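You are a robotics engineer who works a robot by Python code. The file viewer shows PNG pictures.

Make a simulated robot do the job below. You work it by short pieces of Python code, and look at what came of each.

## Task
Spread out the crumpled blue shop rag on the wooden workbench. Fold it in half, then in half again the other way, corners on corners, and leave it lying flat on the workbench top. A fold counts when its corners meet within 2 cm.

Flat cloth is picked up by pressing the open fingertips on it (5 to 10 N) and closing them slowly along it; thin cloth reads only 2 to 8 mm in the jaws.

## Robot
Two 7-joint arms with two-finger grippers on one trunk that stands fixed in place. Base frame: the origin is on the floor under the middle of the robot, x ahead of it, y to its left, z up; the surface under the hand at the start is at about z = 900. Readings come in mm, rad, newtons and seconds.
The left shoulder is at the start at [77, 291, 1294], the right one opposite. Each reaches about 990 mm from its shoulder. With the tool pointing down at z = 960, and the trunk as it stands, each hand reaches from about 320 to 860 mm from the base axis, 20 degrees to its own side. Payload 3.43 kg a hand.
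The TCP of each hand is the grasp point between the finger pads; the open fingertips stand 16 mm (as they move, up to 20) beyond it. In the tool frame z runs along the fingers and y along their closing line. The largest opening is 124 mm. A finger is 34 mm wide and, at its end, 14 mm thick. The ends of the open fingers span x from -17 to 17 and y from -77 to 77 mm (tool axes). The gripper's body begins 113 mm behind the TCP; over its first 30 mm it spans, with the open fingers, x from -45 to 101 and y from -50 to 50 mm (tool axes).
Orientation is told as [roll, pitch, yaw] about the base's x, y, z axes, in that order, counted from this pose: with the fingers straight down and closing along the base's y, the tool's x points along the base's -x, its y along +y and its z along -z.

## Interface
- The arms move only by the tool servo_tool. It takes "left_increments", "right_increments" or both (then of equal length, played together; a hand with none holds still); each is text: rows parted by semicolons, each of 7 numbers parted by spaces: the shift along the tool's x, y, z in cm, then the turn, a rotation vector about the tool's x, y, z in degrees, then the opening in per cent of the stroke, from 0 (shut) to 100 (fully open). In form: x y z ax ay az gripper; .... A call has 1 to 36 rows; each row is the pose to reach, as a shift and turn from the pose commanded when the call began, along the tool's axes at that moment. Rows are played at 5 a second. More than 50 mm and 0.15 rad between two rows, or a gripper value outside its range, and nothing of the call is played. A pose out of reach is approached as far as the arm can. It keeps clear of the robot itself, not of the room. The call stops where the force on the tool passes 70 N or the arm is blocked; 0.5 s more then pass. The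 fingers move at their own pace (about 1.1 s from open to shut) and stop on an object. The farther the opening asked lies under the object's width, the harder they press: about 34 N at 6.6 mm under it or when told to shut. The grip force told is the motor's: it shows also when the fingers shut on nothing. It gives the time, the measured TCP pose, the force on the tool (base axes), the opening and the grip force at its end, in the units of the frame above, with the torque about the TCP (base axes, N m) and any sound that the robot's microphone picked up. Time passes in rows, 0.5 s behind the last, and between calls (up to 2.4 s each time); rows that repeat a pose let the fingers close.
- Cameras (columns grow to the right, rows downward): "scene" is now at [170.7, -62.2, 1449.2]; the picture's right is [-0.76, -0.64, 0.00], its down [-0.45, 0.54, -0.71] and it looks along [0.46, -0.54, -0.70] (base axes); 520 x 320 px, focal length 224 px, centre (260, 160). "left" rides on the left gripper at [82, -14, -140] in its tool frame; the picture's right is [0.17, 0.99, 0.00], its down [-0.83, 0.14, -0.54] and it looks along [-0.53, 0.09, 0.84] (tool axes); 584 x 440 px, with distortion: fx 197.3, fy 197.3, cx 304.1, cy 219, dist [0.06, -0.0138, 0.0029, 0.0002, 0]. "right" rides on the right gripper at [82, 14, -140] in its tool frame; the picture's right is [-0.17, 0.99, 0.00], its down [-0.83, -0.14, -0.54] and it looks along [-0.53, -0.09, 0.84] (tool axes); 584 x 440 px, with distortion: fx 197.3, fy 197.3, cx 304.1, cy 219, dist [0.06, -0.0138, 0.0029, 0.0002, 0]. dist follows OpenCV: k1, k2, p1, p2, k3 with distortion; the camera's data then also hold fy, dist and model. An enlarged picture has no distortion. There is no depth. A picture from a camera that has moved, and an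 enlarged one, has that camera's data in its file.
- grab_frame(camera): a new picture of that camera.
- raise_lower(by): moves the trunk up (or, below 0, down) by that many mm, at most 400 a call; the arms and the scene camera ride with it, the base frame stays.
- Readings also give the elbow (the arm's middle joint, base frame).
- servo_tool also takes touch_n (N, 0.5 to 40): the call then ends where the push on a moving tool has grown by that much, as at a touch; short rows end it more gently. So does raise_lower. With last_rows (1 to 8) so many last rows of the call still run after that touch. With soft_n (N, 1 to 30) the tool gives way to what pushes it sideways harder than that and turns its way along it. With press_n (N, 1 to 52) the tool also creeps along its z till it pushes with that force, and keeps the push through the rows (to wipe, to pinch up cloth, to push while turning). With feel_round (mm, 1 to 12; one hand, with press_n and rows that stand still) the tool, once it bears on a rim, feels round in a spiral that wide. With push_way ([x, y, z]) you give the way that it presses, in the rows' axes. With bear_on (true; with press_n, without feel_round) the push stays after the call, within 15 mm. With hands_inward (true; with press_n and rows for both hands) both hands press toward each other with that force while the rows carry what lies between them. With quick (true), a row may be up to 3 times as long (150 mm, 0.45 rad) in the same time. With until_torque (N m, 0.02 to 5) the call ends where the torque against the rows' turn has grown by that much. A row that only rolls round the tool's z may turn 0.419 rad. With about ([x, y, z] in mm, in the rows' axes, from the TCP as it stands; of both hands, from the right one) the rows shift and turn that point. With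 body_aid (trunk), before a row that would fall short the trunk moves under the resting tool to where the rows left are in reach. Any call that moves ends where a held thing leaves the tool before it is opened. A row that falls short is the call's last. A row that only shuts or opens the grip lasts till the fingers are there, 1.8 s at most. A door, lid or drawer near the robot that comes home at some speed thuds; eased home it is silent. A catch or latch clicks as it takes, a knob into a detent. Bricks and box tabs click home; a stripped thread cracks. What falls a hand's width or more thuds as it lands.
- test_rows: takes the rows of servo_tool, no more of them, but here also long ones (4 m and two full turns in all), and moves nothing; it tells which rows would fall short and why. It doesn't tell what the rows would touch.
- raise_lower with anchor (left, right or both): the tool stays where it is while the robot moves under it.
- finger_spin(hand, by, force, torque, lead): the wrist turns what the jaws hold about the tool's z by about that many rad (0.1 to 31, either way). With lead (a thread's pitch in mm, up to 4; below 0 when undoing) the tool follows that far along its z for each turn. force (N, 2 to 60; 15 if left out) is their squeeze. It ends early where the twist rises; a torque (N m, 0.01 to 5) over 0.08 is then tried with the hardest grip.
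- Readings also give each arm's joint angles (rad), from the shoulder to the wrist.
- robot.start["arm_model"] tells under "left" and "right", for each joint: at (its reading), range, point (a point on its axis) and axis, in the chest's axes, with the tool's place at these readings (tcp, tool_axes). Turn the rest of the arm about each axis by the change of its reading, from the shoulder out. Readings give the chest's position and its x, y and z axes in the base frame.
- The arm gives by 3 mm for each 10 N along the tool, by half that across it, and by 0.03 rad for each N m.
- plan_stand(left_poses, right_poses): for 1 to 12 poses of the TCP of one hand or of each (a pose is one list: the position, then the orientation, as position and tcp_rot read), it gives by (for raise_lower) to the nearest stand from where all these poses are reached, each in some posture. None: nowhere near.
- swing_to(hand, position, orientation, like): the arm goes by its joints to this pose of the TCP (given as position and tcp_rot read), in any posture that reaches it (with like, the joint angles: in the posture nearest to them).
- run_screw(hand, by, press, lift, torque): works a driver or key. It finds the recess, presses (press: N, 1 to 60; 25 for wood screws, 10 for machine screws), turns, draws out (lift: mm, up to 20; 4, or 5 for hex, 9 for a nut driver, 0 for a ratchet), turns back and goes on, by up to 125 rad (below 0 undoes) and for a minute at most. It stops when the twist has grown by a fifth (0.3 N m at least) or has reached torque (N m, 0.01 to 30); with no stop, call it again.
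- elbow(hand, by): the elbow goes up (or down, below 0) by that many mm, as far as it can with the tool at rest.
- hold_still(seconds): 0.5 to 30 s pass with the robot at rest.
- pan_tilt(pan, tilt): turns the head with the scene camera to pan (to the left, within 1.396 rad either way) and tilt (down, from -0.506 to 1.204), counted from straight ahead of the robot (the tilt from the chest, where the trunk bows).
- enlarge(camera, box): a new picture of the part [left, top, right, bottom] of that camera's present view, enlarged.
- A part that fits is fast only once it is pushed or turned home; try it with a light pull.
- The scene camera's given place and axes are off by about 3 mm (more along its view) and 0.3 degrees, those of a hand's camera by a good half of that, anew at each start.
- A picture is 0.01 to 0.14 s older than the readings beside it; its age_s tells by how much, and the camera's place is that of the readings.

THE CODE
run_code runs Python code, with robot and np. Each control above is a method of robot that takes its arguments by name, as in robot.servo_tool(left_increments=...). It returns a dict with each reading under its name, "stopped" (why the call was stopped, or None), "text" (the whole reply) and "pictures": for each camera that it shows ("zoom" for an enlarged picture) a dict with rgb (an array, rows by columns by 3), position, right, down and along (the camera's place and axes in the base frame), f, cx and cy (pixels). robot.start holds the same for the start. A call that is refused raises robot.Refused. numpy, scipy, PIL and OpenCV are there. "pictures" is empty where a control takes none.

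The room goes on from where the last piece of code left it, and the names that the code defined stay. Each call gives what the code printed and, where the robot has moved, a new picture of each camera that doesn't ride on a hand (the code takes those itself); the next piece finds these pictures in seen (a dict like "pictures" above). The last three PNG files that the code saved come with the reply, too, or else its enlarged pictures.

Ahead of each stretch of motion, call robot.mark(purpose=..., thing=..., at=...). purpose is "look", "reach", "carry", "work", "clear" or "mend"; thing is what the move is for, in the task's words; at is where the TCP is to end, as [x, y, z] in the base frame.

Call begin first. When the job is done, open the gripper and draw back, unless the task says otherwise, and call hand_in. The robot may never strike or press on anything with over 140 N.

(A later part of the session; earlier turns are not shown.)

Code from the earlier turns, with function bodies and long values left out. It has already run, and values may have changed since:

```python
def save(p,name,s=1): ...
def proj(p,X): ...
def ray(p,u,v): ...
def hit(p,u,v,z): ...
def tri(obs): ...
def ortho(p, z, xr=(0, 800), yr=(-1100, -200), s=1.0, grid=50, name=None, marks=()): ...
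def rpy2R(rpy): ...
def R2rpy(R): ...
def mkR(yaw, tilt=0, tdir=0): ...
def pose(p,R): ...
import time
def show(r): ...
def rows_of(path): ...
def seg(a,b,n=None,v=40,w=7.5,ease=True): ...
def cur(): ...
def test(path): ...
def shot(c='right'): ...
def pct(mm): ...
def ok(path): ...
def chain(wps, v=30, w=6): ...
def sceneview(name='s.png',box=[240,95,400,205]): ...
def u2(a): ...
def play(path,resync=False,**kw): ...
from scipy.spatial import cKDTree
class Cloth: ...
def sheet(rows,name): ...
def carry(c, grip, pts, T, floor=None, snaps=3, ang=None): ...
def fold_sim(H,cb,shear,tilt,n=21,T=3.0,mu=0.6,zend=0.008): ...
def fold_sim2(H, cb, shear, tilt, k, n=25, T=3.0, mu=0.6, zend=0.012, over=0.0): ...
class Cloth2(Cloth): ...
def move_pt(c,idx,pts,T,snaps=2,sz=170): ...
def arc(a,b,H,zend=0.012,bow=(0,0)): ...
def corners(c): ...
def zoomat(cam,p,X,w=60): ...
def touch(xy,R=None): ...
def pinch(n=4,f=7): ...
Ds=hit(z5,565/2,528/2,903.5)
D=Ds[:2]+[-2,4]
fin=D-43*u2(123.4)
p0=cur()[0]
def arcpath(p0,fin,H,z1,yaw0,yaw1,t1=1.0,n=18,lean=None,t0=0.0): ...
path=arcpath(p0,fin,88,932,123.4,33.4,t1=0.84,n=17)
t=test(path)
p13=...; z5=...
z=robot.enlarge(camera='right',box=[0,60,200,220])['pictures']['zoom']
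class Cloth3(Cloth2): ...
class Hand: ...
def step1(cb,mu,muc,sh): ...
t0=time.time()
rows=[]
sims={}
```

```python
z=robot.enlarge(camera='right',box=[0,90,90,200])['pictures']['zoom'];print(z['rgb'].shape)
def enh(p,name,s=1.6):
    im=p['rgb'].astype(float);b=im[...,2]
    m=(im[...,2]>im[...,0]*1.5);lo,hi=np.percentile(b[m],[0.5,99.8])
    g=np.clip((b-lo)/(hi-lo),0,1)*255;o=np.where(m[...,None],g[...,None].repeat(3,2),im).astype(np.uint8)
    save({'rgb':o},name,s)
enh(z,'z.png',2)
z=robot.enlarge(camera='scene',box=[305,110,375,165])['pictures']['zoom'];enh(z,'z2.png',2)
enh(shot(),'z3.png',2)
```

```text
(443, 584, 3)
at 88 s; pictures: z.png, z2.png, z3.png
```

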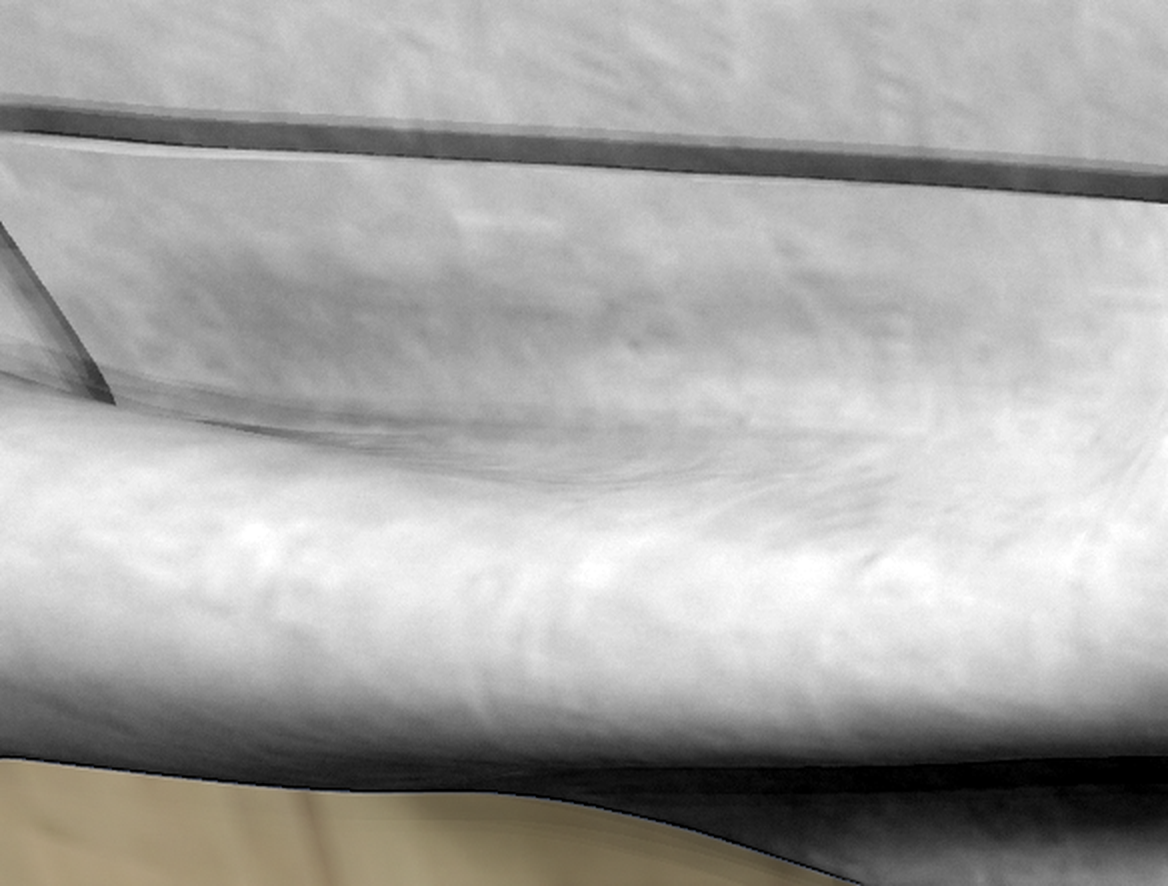

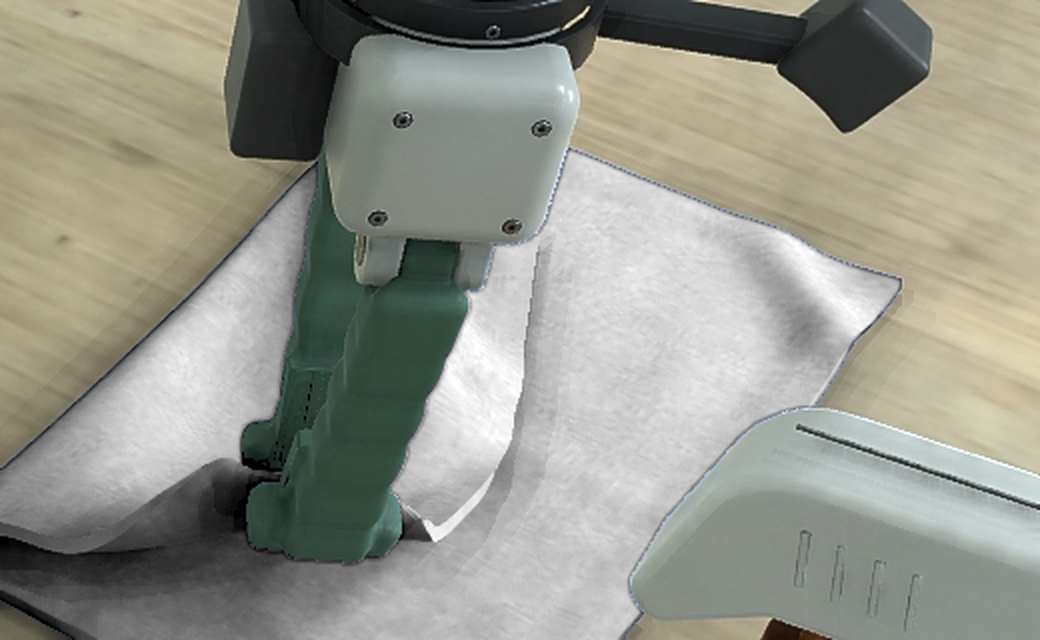

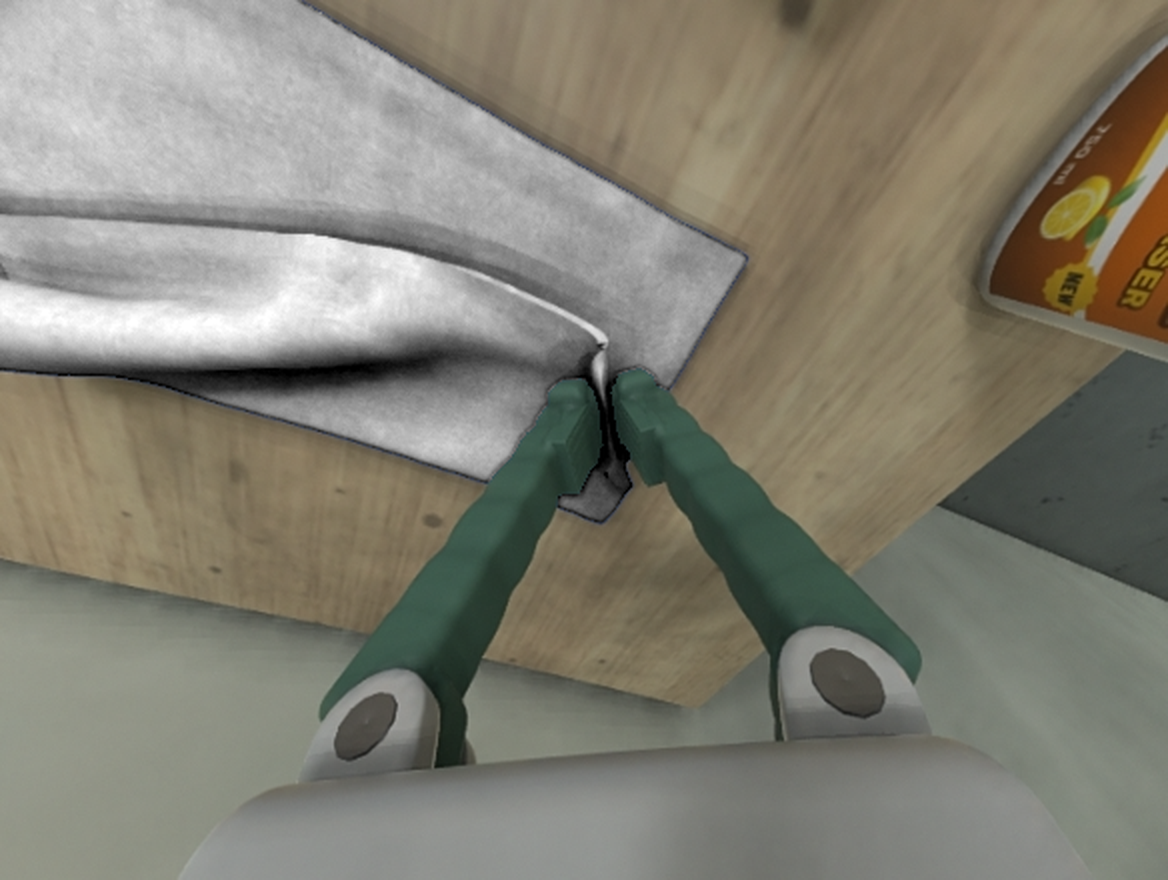

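```python
t0=time.time();rows=[]
for prm in [(0.011,0.45,0.9,0.5),(0.013,0.45,0.9,0.3),(0.013,0.45,0.9,0.8),(0.016,0.45,1.0,0.12),(0.016,0.5,1.2,0.3),(0.009,0.45,0.8,1.0),(0.014,0.4,1.3,0.2),(0.020,0.4,1.0,0.05)]:
    c,H,ims=step1(*prm);sims[prm]=(c,H);rows.append(ims);print(prm,corners(c),round(time.time()-t0))
sheet([rows[i]+rows[i+1] for i in (0,2,4,6)],'sim.png')
```

```text
(0.011, 0.45, 0.9, 0.5) [[2, -44, 0], [38, 62, 77], [312, 38, 0], [250, 216, 4]] 7
(0.013, 0.45, 0.9, 0.3) [[-3, -26, 0], [40, 59, 75], [313, 28, 0], [190, 273, 0]] 14
(0.013, 0.45, 0.9, 0.8) [[-7, -26, 0], [39, 60, 76], [309, 30, 0], [208, 262, 0]] 21
(0.016, 0.45, 1.0, 0.12) [[9, -45, 0], [30, 75, 73], [319, 36, 0], [175, 279, 0]] 27
(0.016, 0.5, 1.2, 0.3) [[-1, -23, 0], [21, 68, 83], [315, 25, 0], [186, 274, 0]] 34
(0.009, 0.45, 0.8, 1.0) [[-3, -44, 0], [28, 71, 79], [306, 41, 0], [255, 212, 7]] 42
(0.014, 0.4, 1.3, 0.2) [[6, -45, 0], [27, 76, 73], [316, 37, 0], [184, 275, 0]] 48
(0.02, 0.4, 1.0, 0.05) [[17, -59, 0], [38, 71, 56], [322, 36, 0], [280, 160, 4]] 53
at 88 s; pictures: sim.png
```

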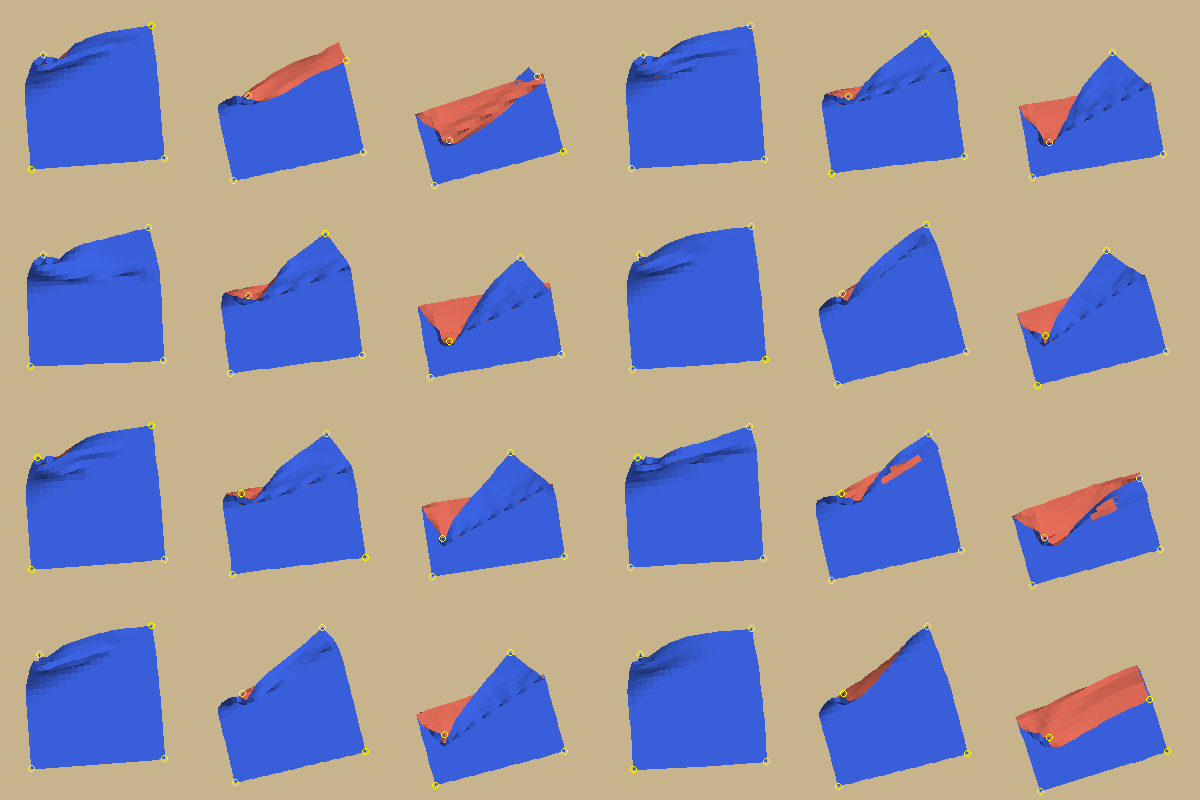

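```python
def mid(prm,Hh,tilt,d=0.016,half=0.016,T=3.4,zend=0.014):
    cb,mu,muc,sh=prm;L=0.32
    c=Cloth3(n=21,L=L,c=cb,mu=mu,muc=muc,shear=sh)
    H=Hand(c,np.array([L/2,L-d]),np.radians(90),half);H.close();p0=H.p.copy();fin=np.array([L/2,d+half+half-0.004])
    w=[]
    for t in np.linspace(0,1,19)[1:]:
        s=(1-np.cos(np.pi*t))/2;k=np.clip(t/0.8,0,1)
        w.append(list(p0[:2]+(fin-p0[:2])*s)+[zend*t+Hh*np.sin(np.pi*t),np.radians(90),np.radians(tilt*k)])
    ims=[]
    for a,b in [(0,9),(9,14),(14,18)]:
        H.go(w[a:b],T/18*(b-a));ims.append(c.draw(150,-0.08,0.4))
    H.go(w[-1:],0.2);c.run(0.8);ims.append(c.draw(150,-0.08,0.4))
    return c,ims
def err(c): return np.round(1000*(c.x[[c.id[0,-1],c.id[-1,-1]]]-c.x[[c.id[0,0],c.id[-1,0]]])[:,:2]).astype(int).tolist()
t0=time.time();rows=[]
for prm in [(0.011,0.45,0.9,0.5),(0.014,0.4,0.7,0.3),(0.020,0.4,1.0,0.05)]:
    for Hh in [0.06,0.10]:
        row=[]
        for tilt in [10,50]:
            c,ims=mid(prm,Hh,tilt);row+=ims;print(prm,Hh,tilt,err(c),round(time.time()-t0))
        rows.append(row)
sheet(rows,'sim.png')
```

```text
(0.011, 0.45, 0.9, 0.5) 0.06 10 [[8, 82], [-8, 81]] 11
(0.011, 0.45, 0.9, 0.5) 0.06 50 [[2, 63], [-2, 63]] 19
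(0.011, 0.45, 0.9, 0.5) 0.1 10 [[0, 57], [0, 57]] 28
(0.011, 0.45, 0.9, 0.5) 0.1 50 [[21, 5], [-21, 4]] 38
(0.014, 0.4, 0.7, 0.3) 0.06 10 [[2, 65], [-2, 65]] 46
(0.014, 0.4, 0.7, 0.3) 0.06 50 [[0, 1], [0, 1]] 54
(0.014, 0.4, 0.7, 0.3) 0.1 10 [[5, 71], [-5, 71]] 62
(0.014, 0.4, 0.7, 0.3) 0.1 50 [[0, -2], [0, -2]] 70
(0.02, 0.4, 1.0, 0.05) 0.06 10 [[84, 158], [-83, 159]] 77
(0.02, 0.4, 1.0, 0.05) 0.06 50 [[0, 8], [0, 8]] 84
(0.02, 0.4, 1.0, 0.05) 0.1 10 [[116, 174], [-116, 174]] 92
(0.02, 0.4, 1.0, 0.05) 0.1 50 [[15, 13], [-50, 50]] 102
at 88 s; pictures: sim.png
```

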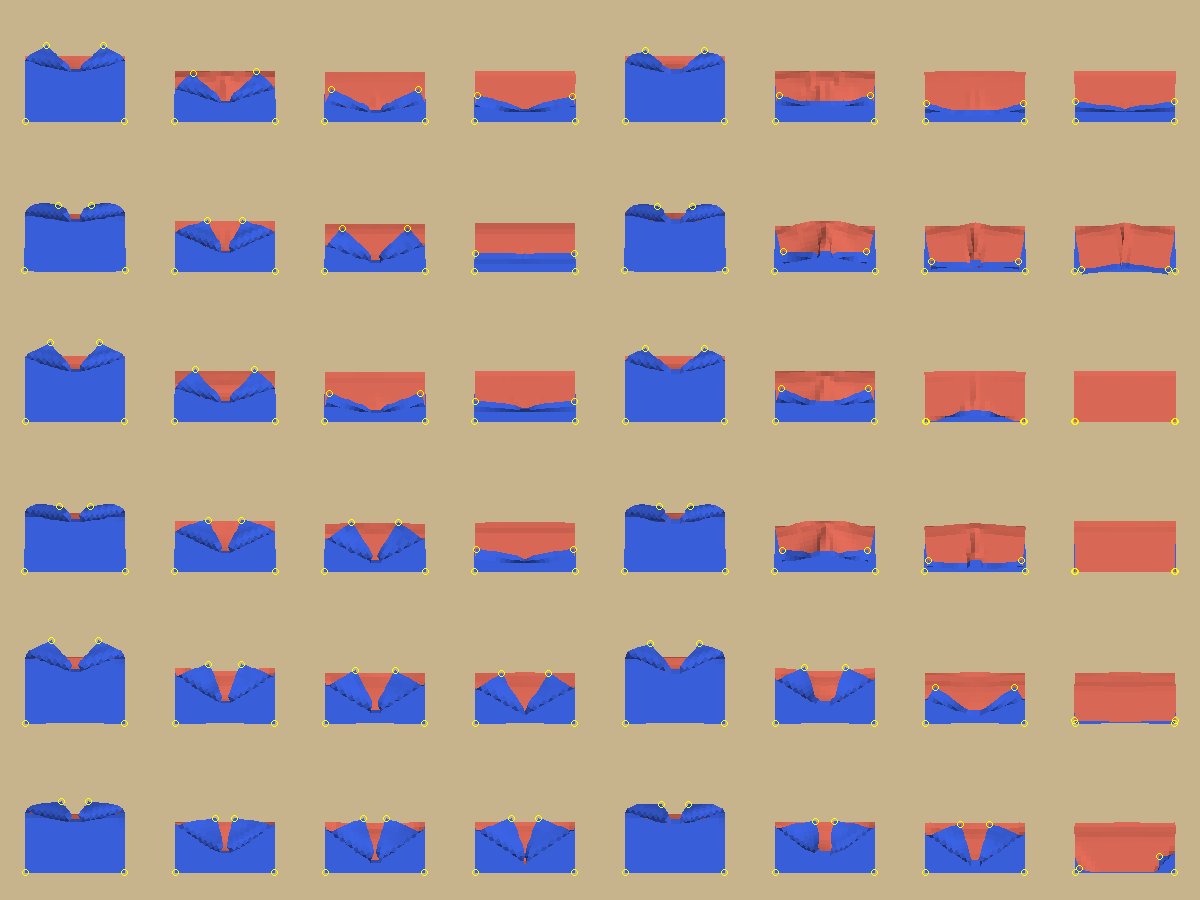

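```python
z=robot.enlarge(camera='right',box=[230,130,380,270])['pictures']['zoom'];save(z,'z.png',2)
z=robot.enlarge(camera='scene',box=[285,135,345,180])['pictures']['zoom'];save(z,'z2.png',2)
p14=shot();ortho(p14,903.5,name='o1.png',xr=(230,600),yr=(-950,-480),s=2,grid=50)
```

```text
at 93 s; pictures: z.png, z2.png, o1.png
```

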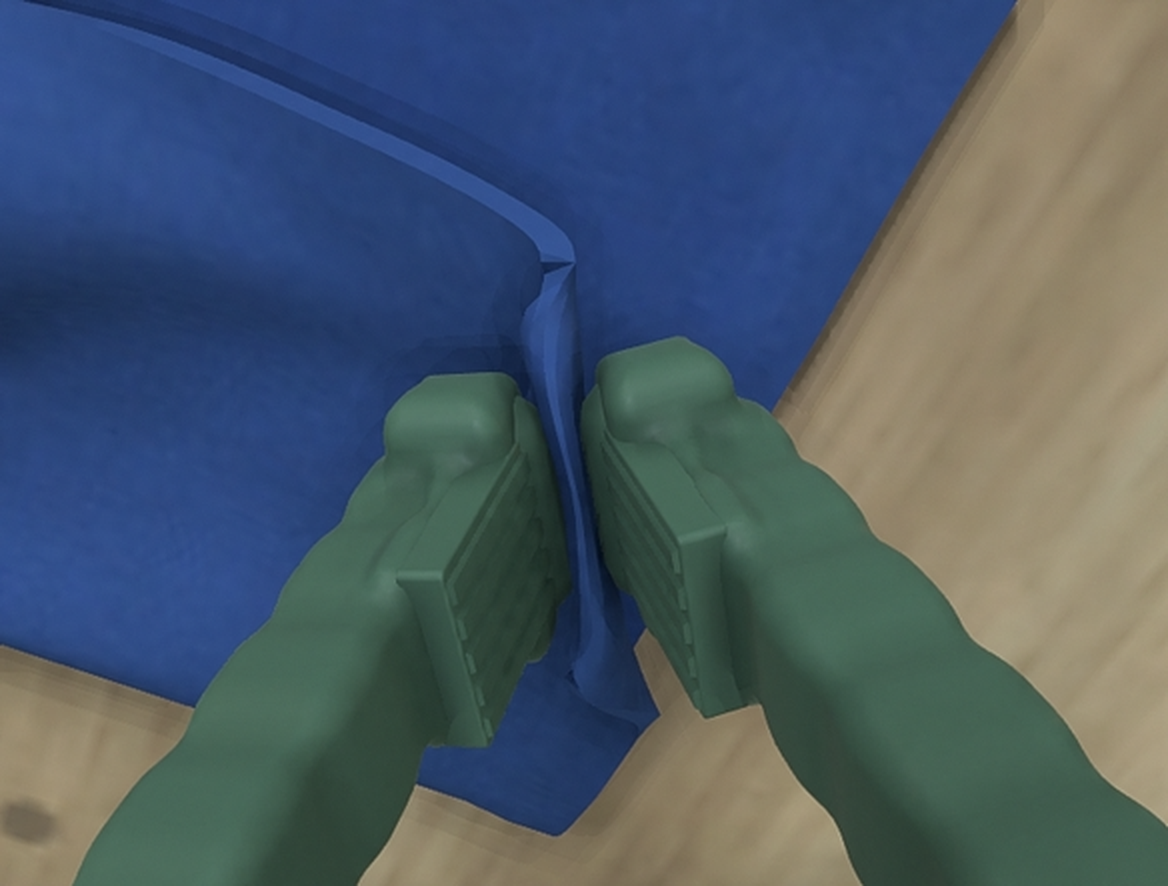

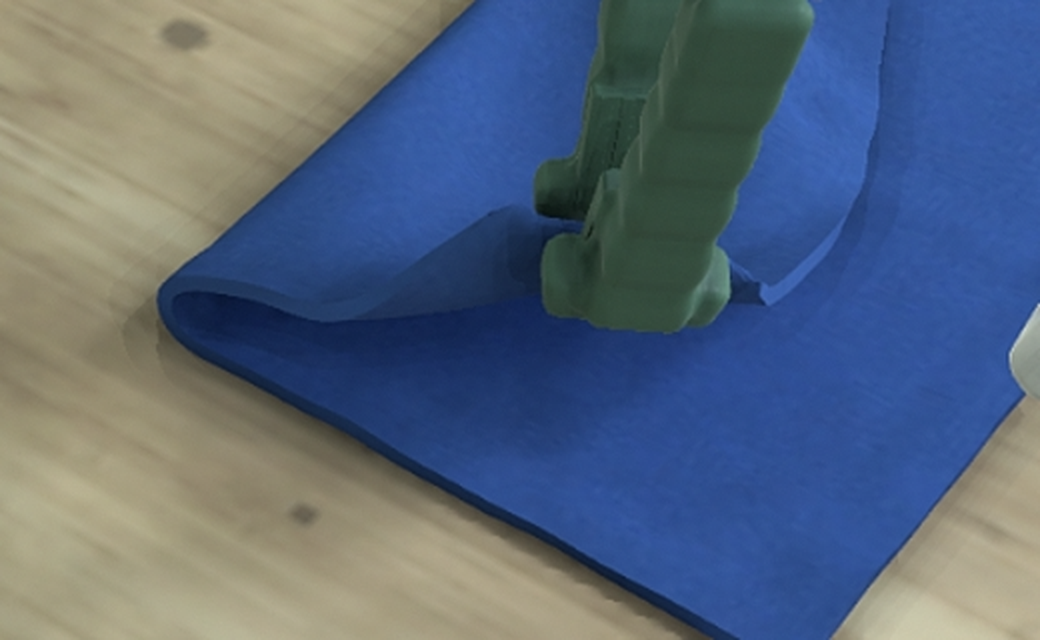

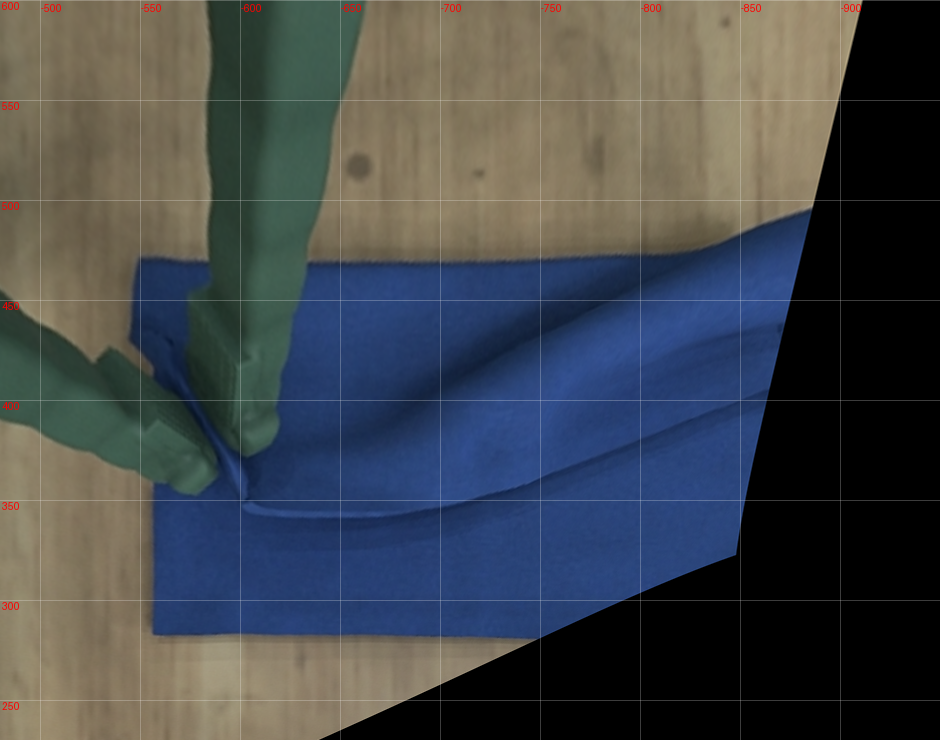

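```python
path=chain([((342,-592,985),mkR(38,7,180),0),((320,-588,968),mkR(43,15,180),0),((309,-586,944),mkR(45,20,180),0)],v=13,w=4)
print(len(path));t=test(path)
if 'every row' in t['text']:
    robot.mark(purpose='work',thing='first fold of the blue shop rag: far left corner onto near left corner',at=[309,-586,944])
    r=play(path)
    p13=shot();save(p13,'r.png',2);z5=sceneview(box=[265,105,385,195])
    ortho(p13,903.5,name='o1.png',xr=(200,570),yr=(-950,-480),s=2,grid=50)
```

```text
8
TEST every row is in reach
t 97.9 pos [309.4, -585.9, 943.3] rot [14.5 13.6 47. ] F [-0.4, -0.3, 0.2] open 3.4 grip 34.4 stopped None
  q [-0.115, 2.054, 0.0, 1.965, -1.136, 0.332, 1.309] elbow [204.1, -632.9, 1427.8] chest [59.1, -0.8, 1304.6]
   ["right joints allow a turn about the tool's z of: [1.745, -4.538]"]
at 100 s; pictures: scene, r.png, s.png, o1.png
```

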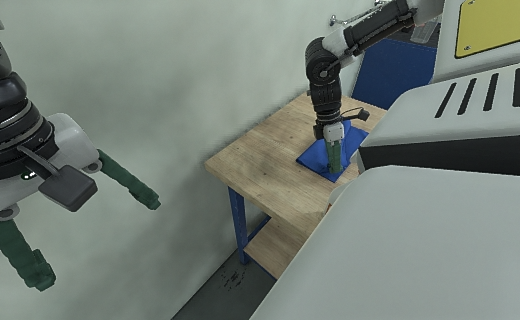

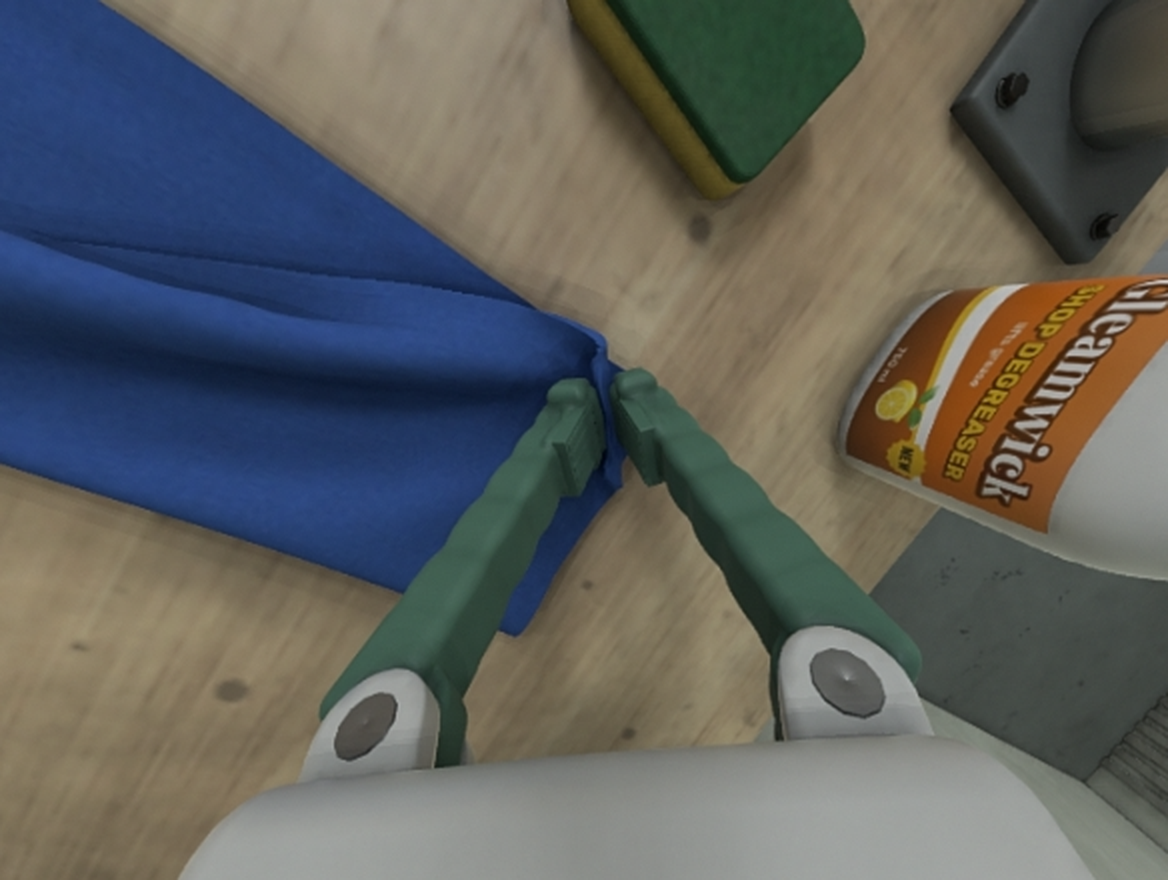

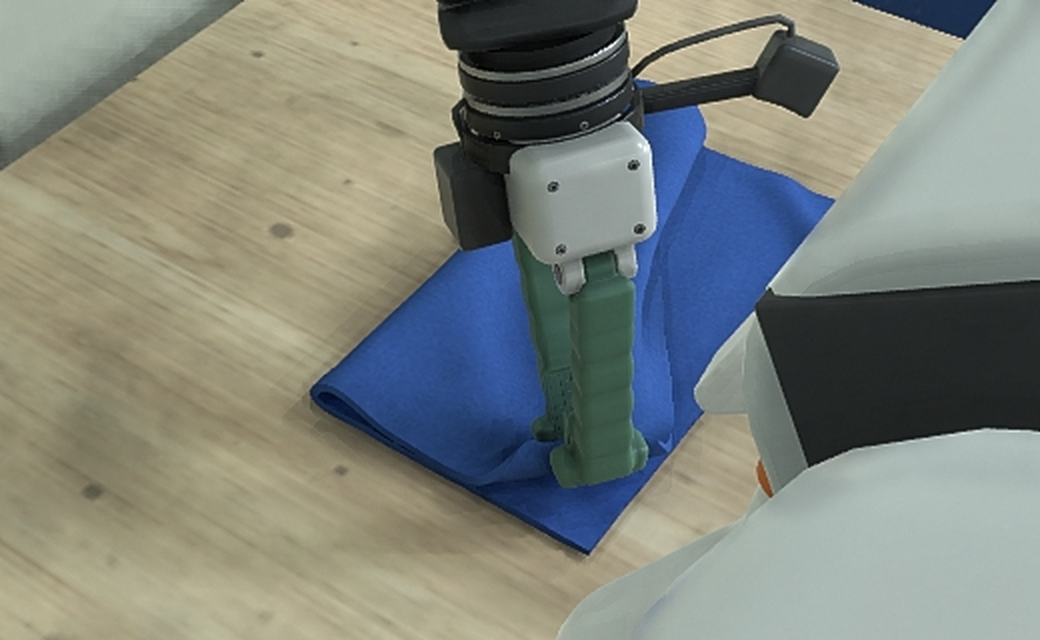

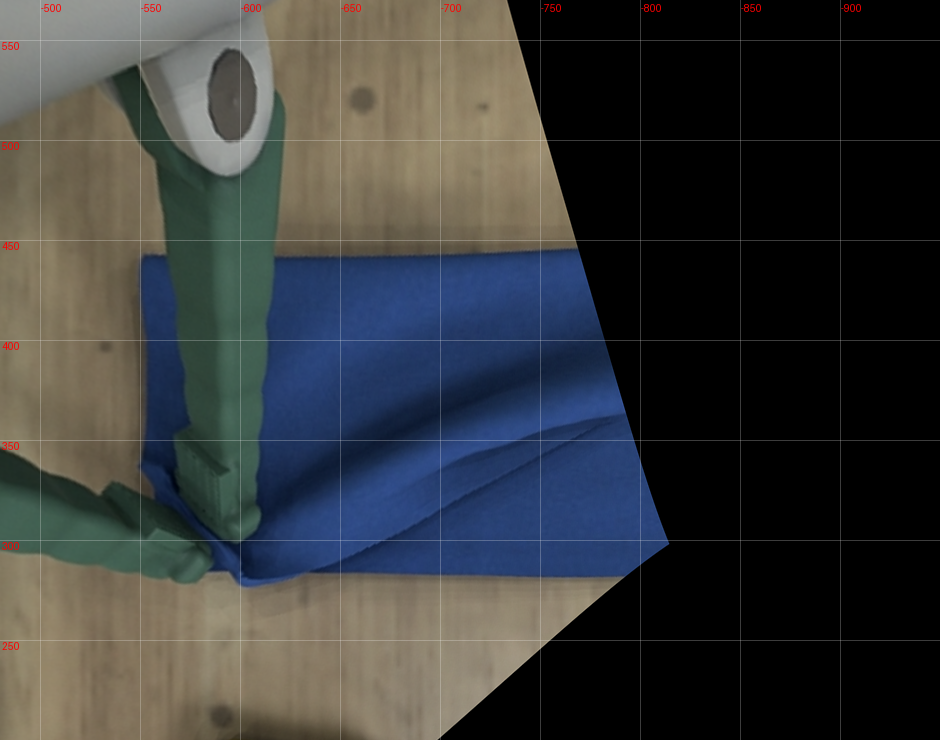

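```python
z=robot.enlarge(camera='scene',box=[290,145,350,190])['pictures']['zoom'];save(z,'z2.png',2)
print('loop',hit(z5,310/2,393/2,908),'D',hit(z5,590/2,552/2,903))
ortho(z5,905,name='o2.png',xr=(230,520),yr=(-950,-520),s=2.4,grid=50)
z=robot.enlarge(camera='scene',box=[320,105,370,145])['pictures']['zoom'];enh(z,'z3.png',2)
```

```text
loop [ 429.37020023 -558.79003205  908.        ] D [ 280.83315393 -559.78188932  903.        ]
at 105 s; pictures: z2.png, o2.png, z3.png
```

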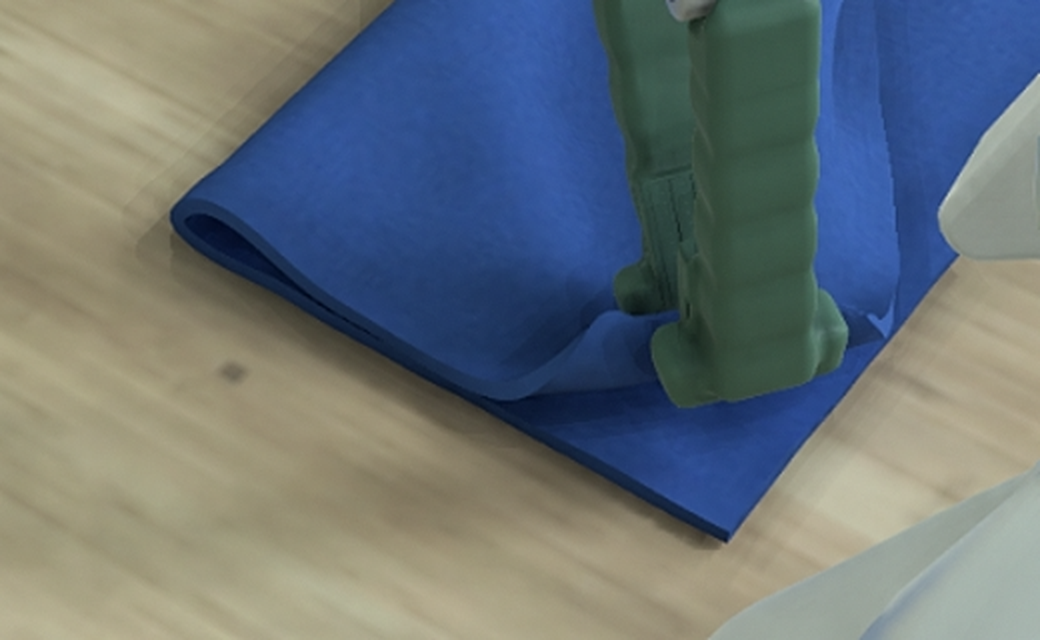

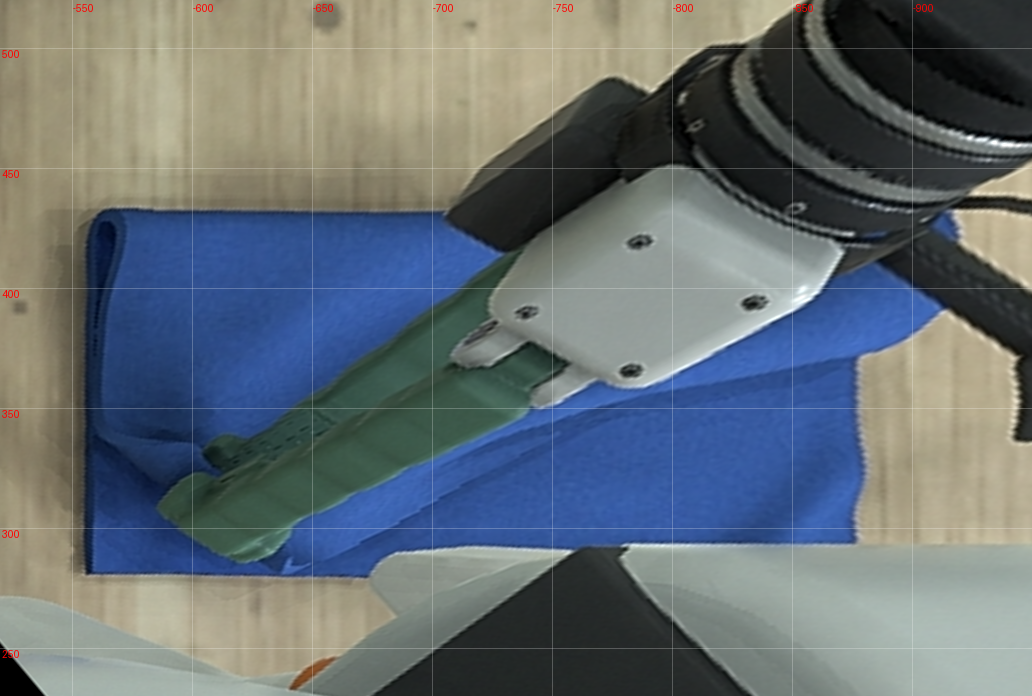

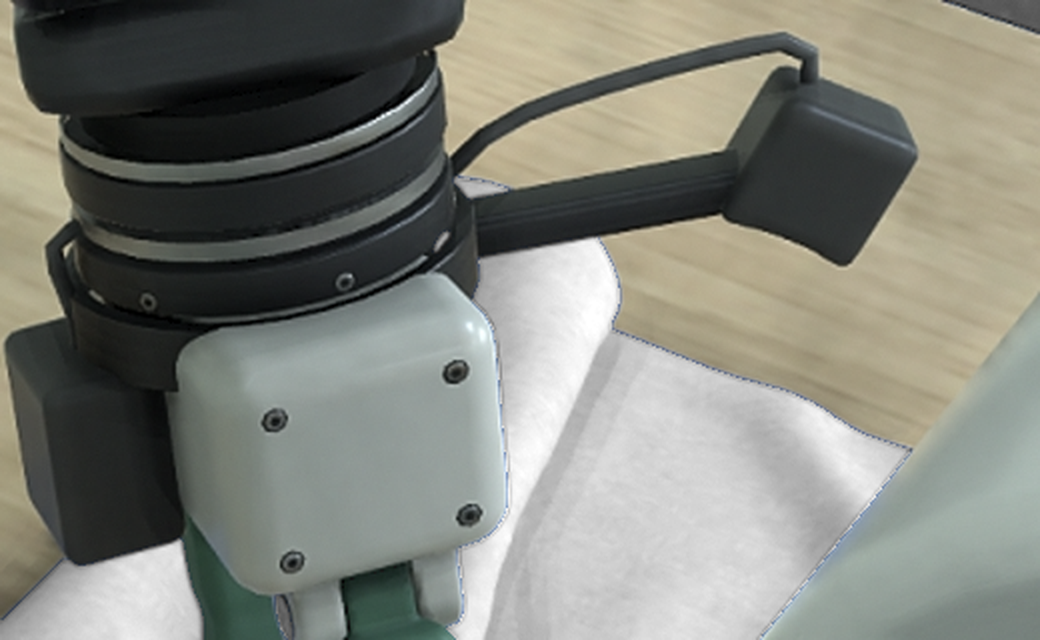

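```python
path=chain([((328,-588,965),mkR(44,14,180),0),((375,-590,1000),mkR(42,5,180),0)],v=16,w=4)
robot.mark(purpose='mend',thing='first fold of the blue shop rag: ease the fold back',at=[375,-590,1000])
r=play(path)
p13=shot();save(p13,'r.png',2);z5=sceneview(box=[265,105,385,195])
ortho(p13,903.5,name='o1.png',xr=(200,570),yr=(-950,-480),s=2,grid=50)
```

```text
t 107.0 pos [373.7, -590.3, 999.7] rot [ 3.2  3.8 42.5] F [-1.3, 1.6, 1.4] open 3.4 grip 34.2 stopped None
  q [0.197, 2.009, -0.059, 2.0, -1.147, 0.276, 1.354] elbow [152.3, -638.8, 1441.7] chest [57.3, 0.1, 1304.6]
   ["right joints allow a turn about the tool's z of: [1.571, -4.538]"]
at 109 s; pictures: scene, r.png, s.png, o1.png
```

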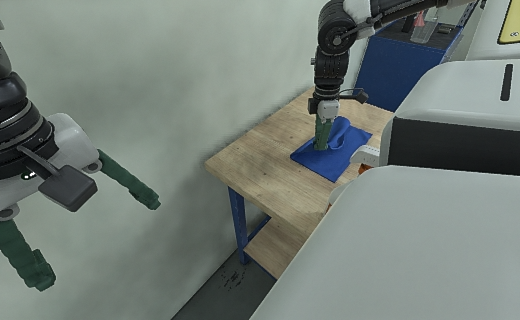

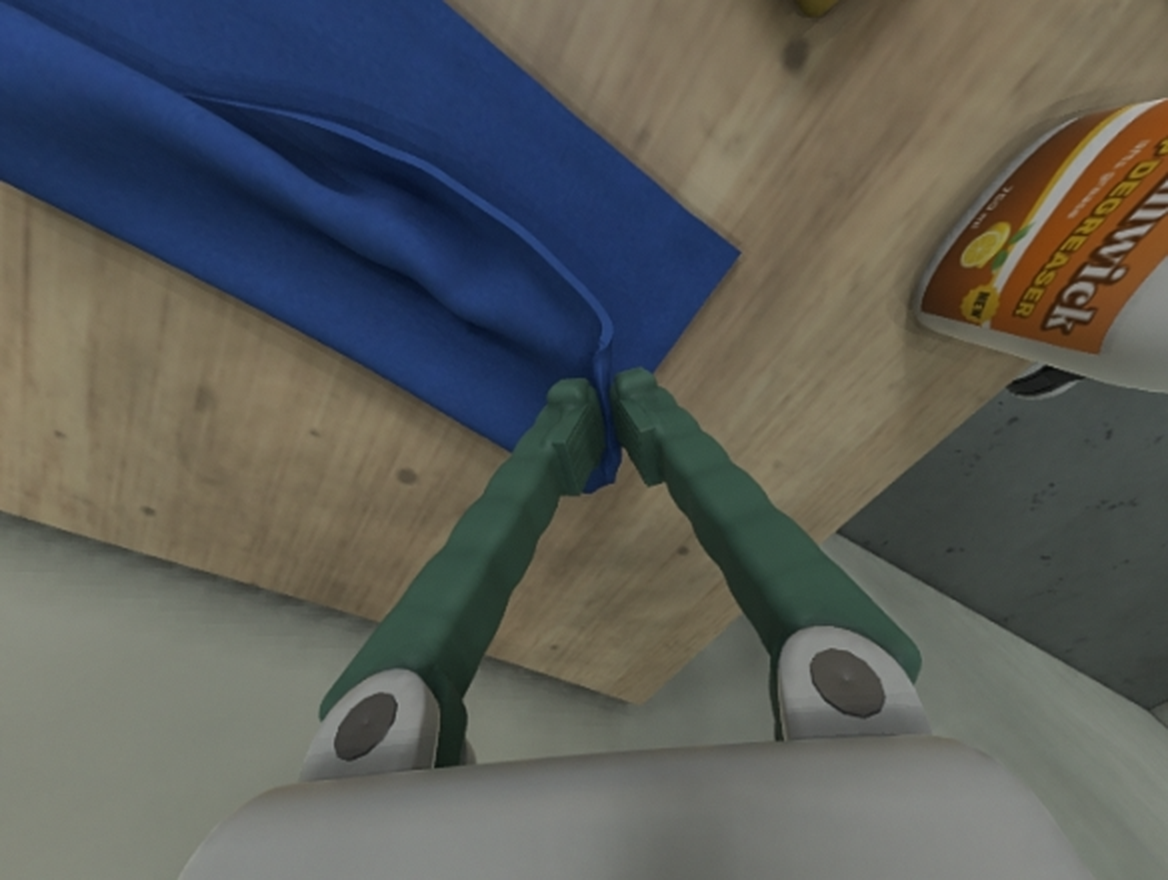

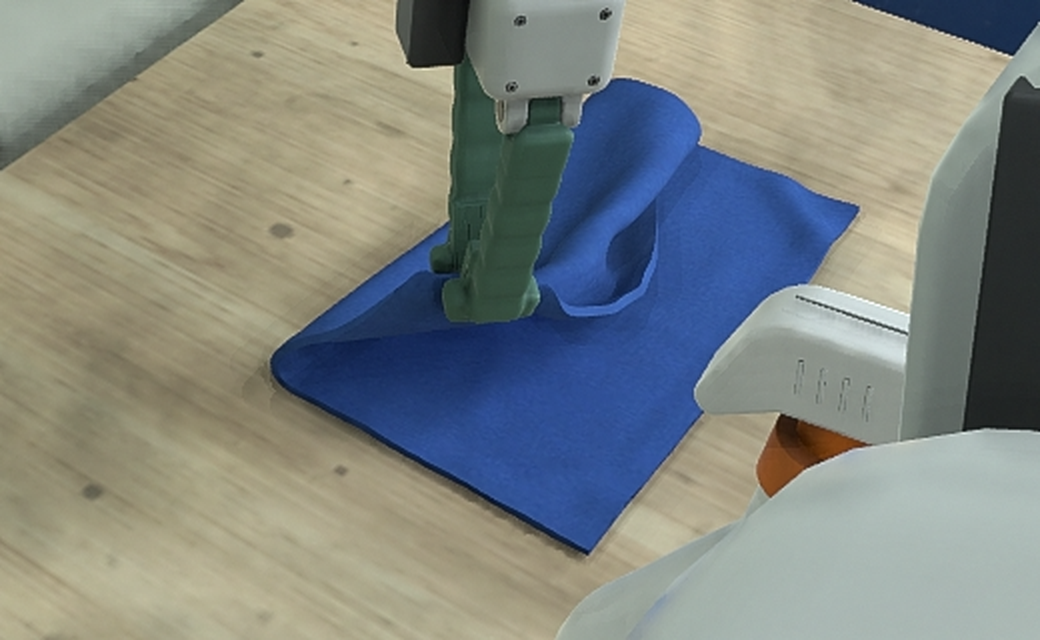

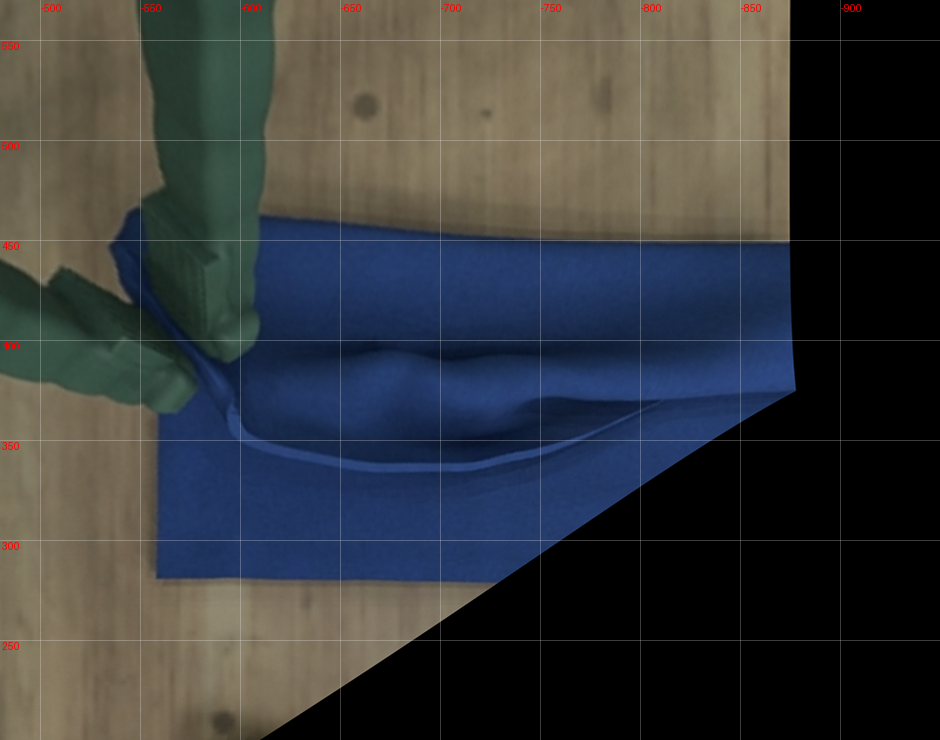

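```python
path=chain([((345,-588,972),mkR(44,10,180),0),((323,-586,939),mkR(45,15,180),0)],v=14,w=4)
robot.mark(purpose='work',thing='first fold of the blue shop rag: far left corner onto near left corner',at=[323,-586,939])
r=play(path)
p13=shot();save(p13,'r.png',2)
z=robot.enlarge(camera='scene',box=[290,145,350,190])['pictures']['zoom'];save(z,'z2.png',2)
ortho(z,908,name='o2.png',xr=(260,480),yr=(-700,-520),s=4,grid=10)
```

```text
t 111.5 pos [322.0, -587.2, 938.5] rot [10.4 10.5 45.8] F [-0.5, -0.3, 0.3] open 3.4 grip 33.8 stopped None
  q [-0.054, 2.005, -0.016, 1.983, -1.119, 0.26, 1.318] elbow [186.9, -637.4, 1416.7] chest [59.6, 0.4, 1305.8]
   ["right joints allow a turn about the tool's z of: [1.745, -4.538]"]
at 114 s; pictures: scene, r.png, z2.png, o2.png
```

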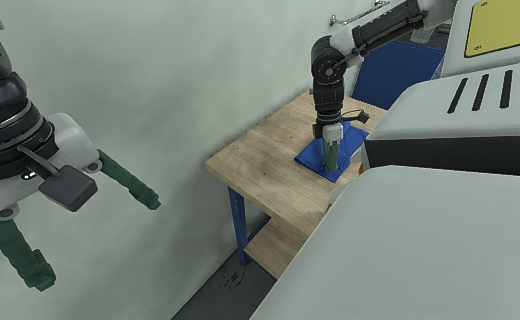

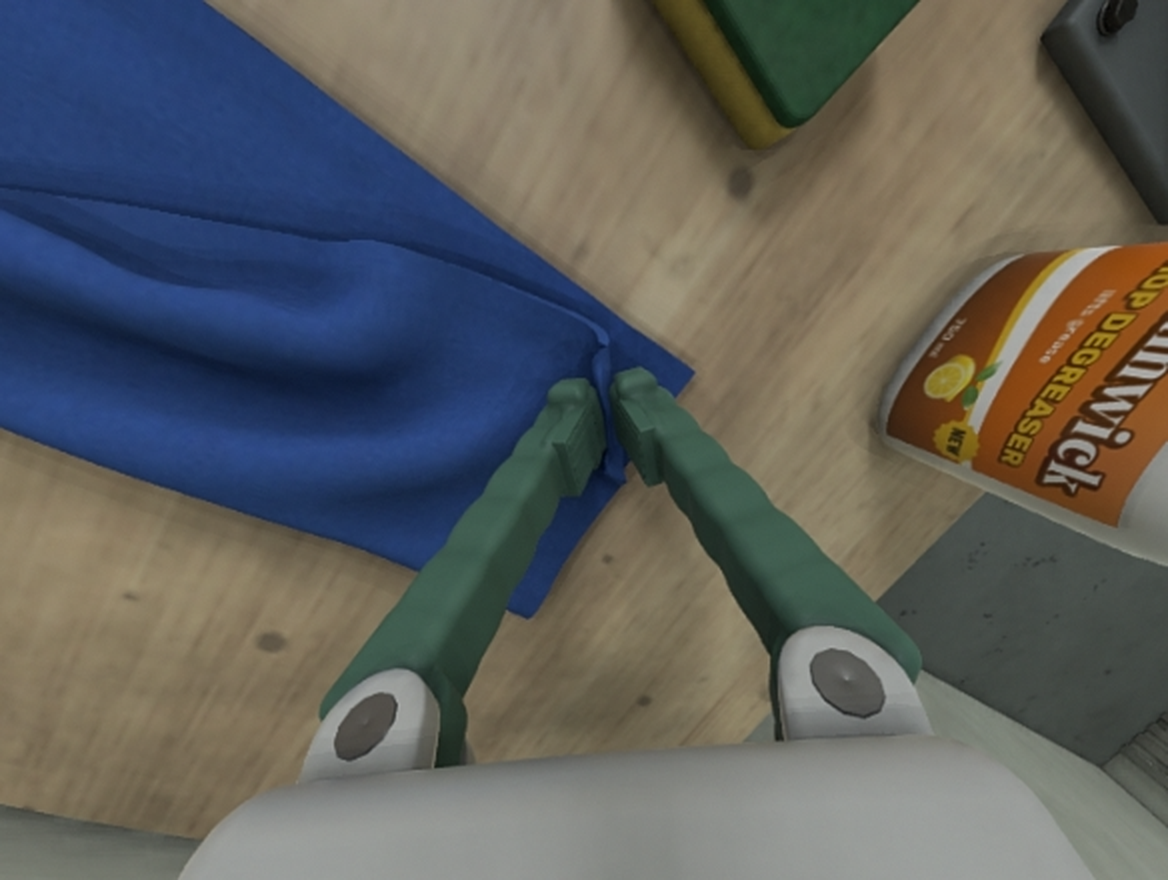

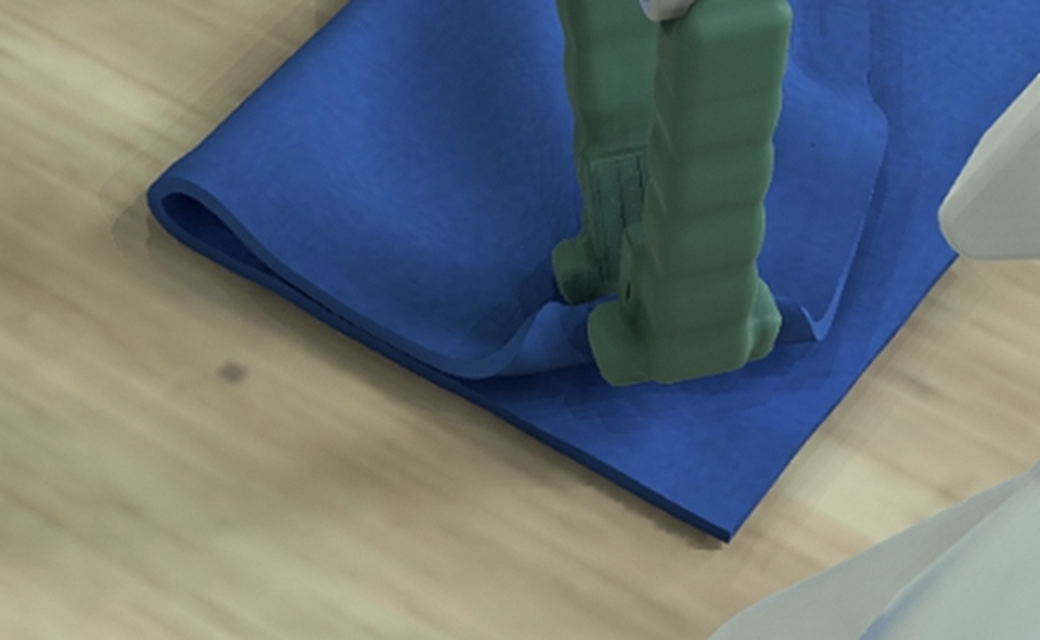

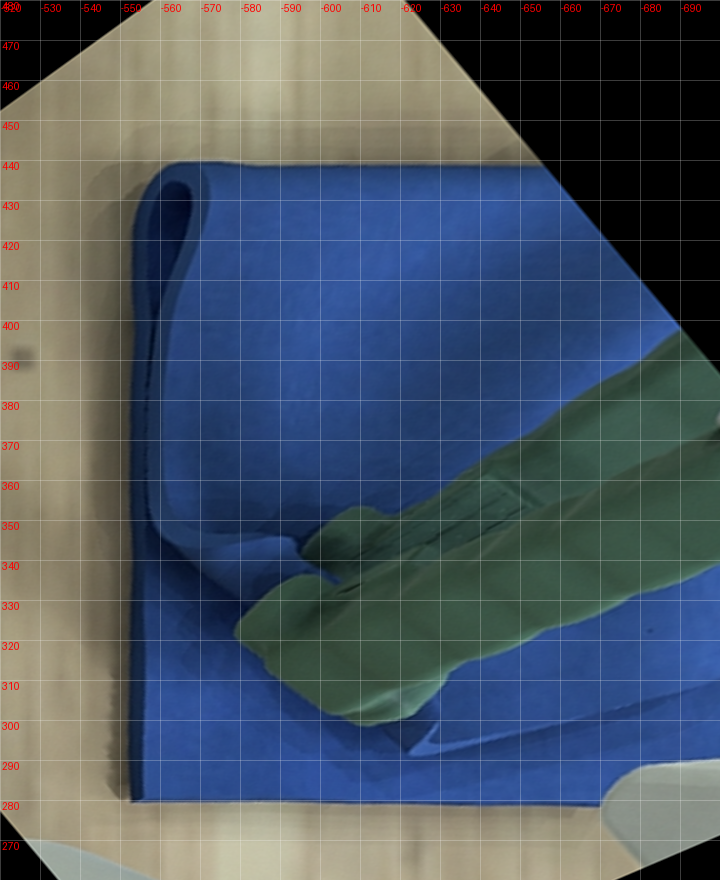

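```python
def hity(p,u,v,y):
    d=ray(p,u,v);return p['position']+d*(y-p['position'][1])/d[1]
Dp=hit(z,728/2,538/2,903);print(Dp)
tr=[(728,538),(600,468),(470,395),(350,331),(270,287),(220,264),(185,243),(163,224),(155,205),(161,190),(177,186),(200,196),(230,221),(260,252),(290,280),(330,308),(380,337)]
X=np.array([hity(z,u/2,v/2,Dp[1]) for u,v in tr]);print(np.round(X[:,[0,2]],1).tolist())
Lt=np.linalg.norm(np.diff(X,axis=0),axis=1).sum();print(Lt,'tip at',X[-1,0]-(318-Lt),'D',Dp[0])
```

```text
[ 280.76051241 -558.64120784  903.        ]
[[280.8, 903.0], [312.4, 903.0], [345.9, 903.6], [378.0, 903.1], [400.1, 903.2], [414.1, 901.9], [424.2, 902.5], [430.9, 904.7], [433.8, 909.3], [432.8, 915.0], [428.8, 918.9], [422.3, 919.6], [413.4, 916.9], [404.3, 912.4], [395.4, 908.8], [384.1, 906.9], [370.4, 906.3]]
228.26153341371403 tip at 280.6401442953014 D 280.76051241423806
at 114 s; pictures: none, as the robot has not moved
```

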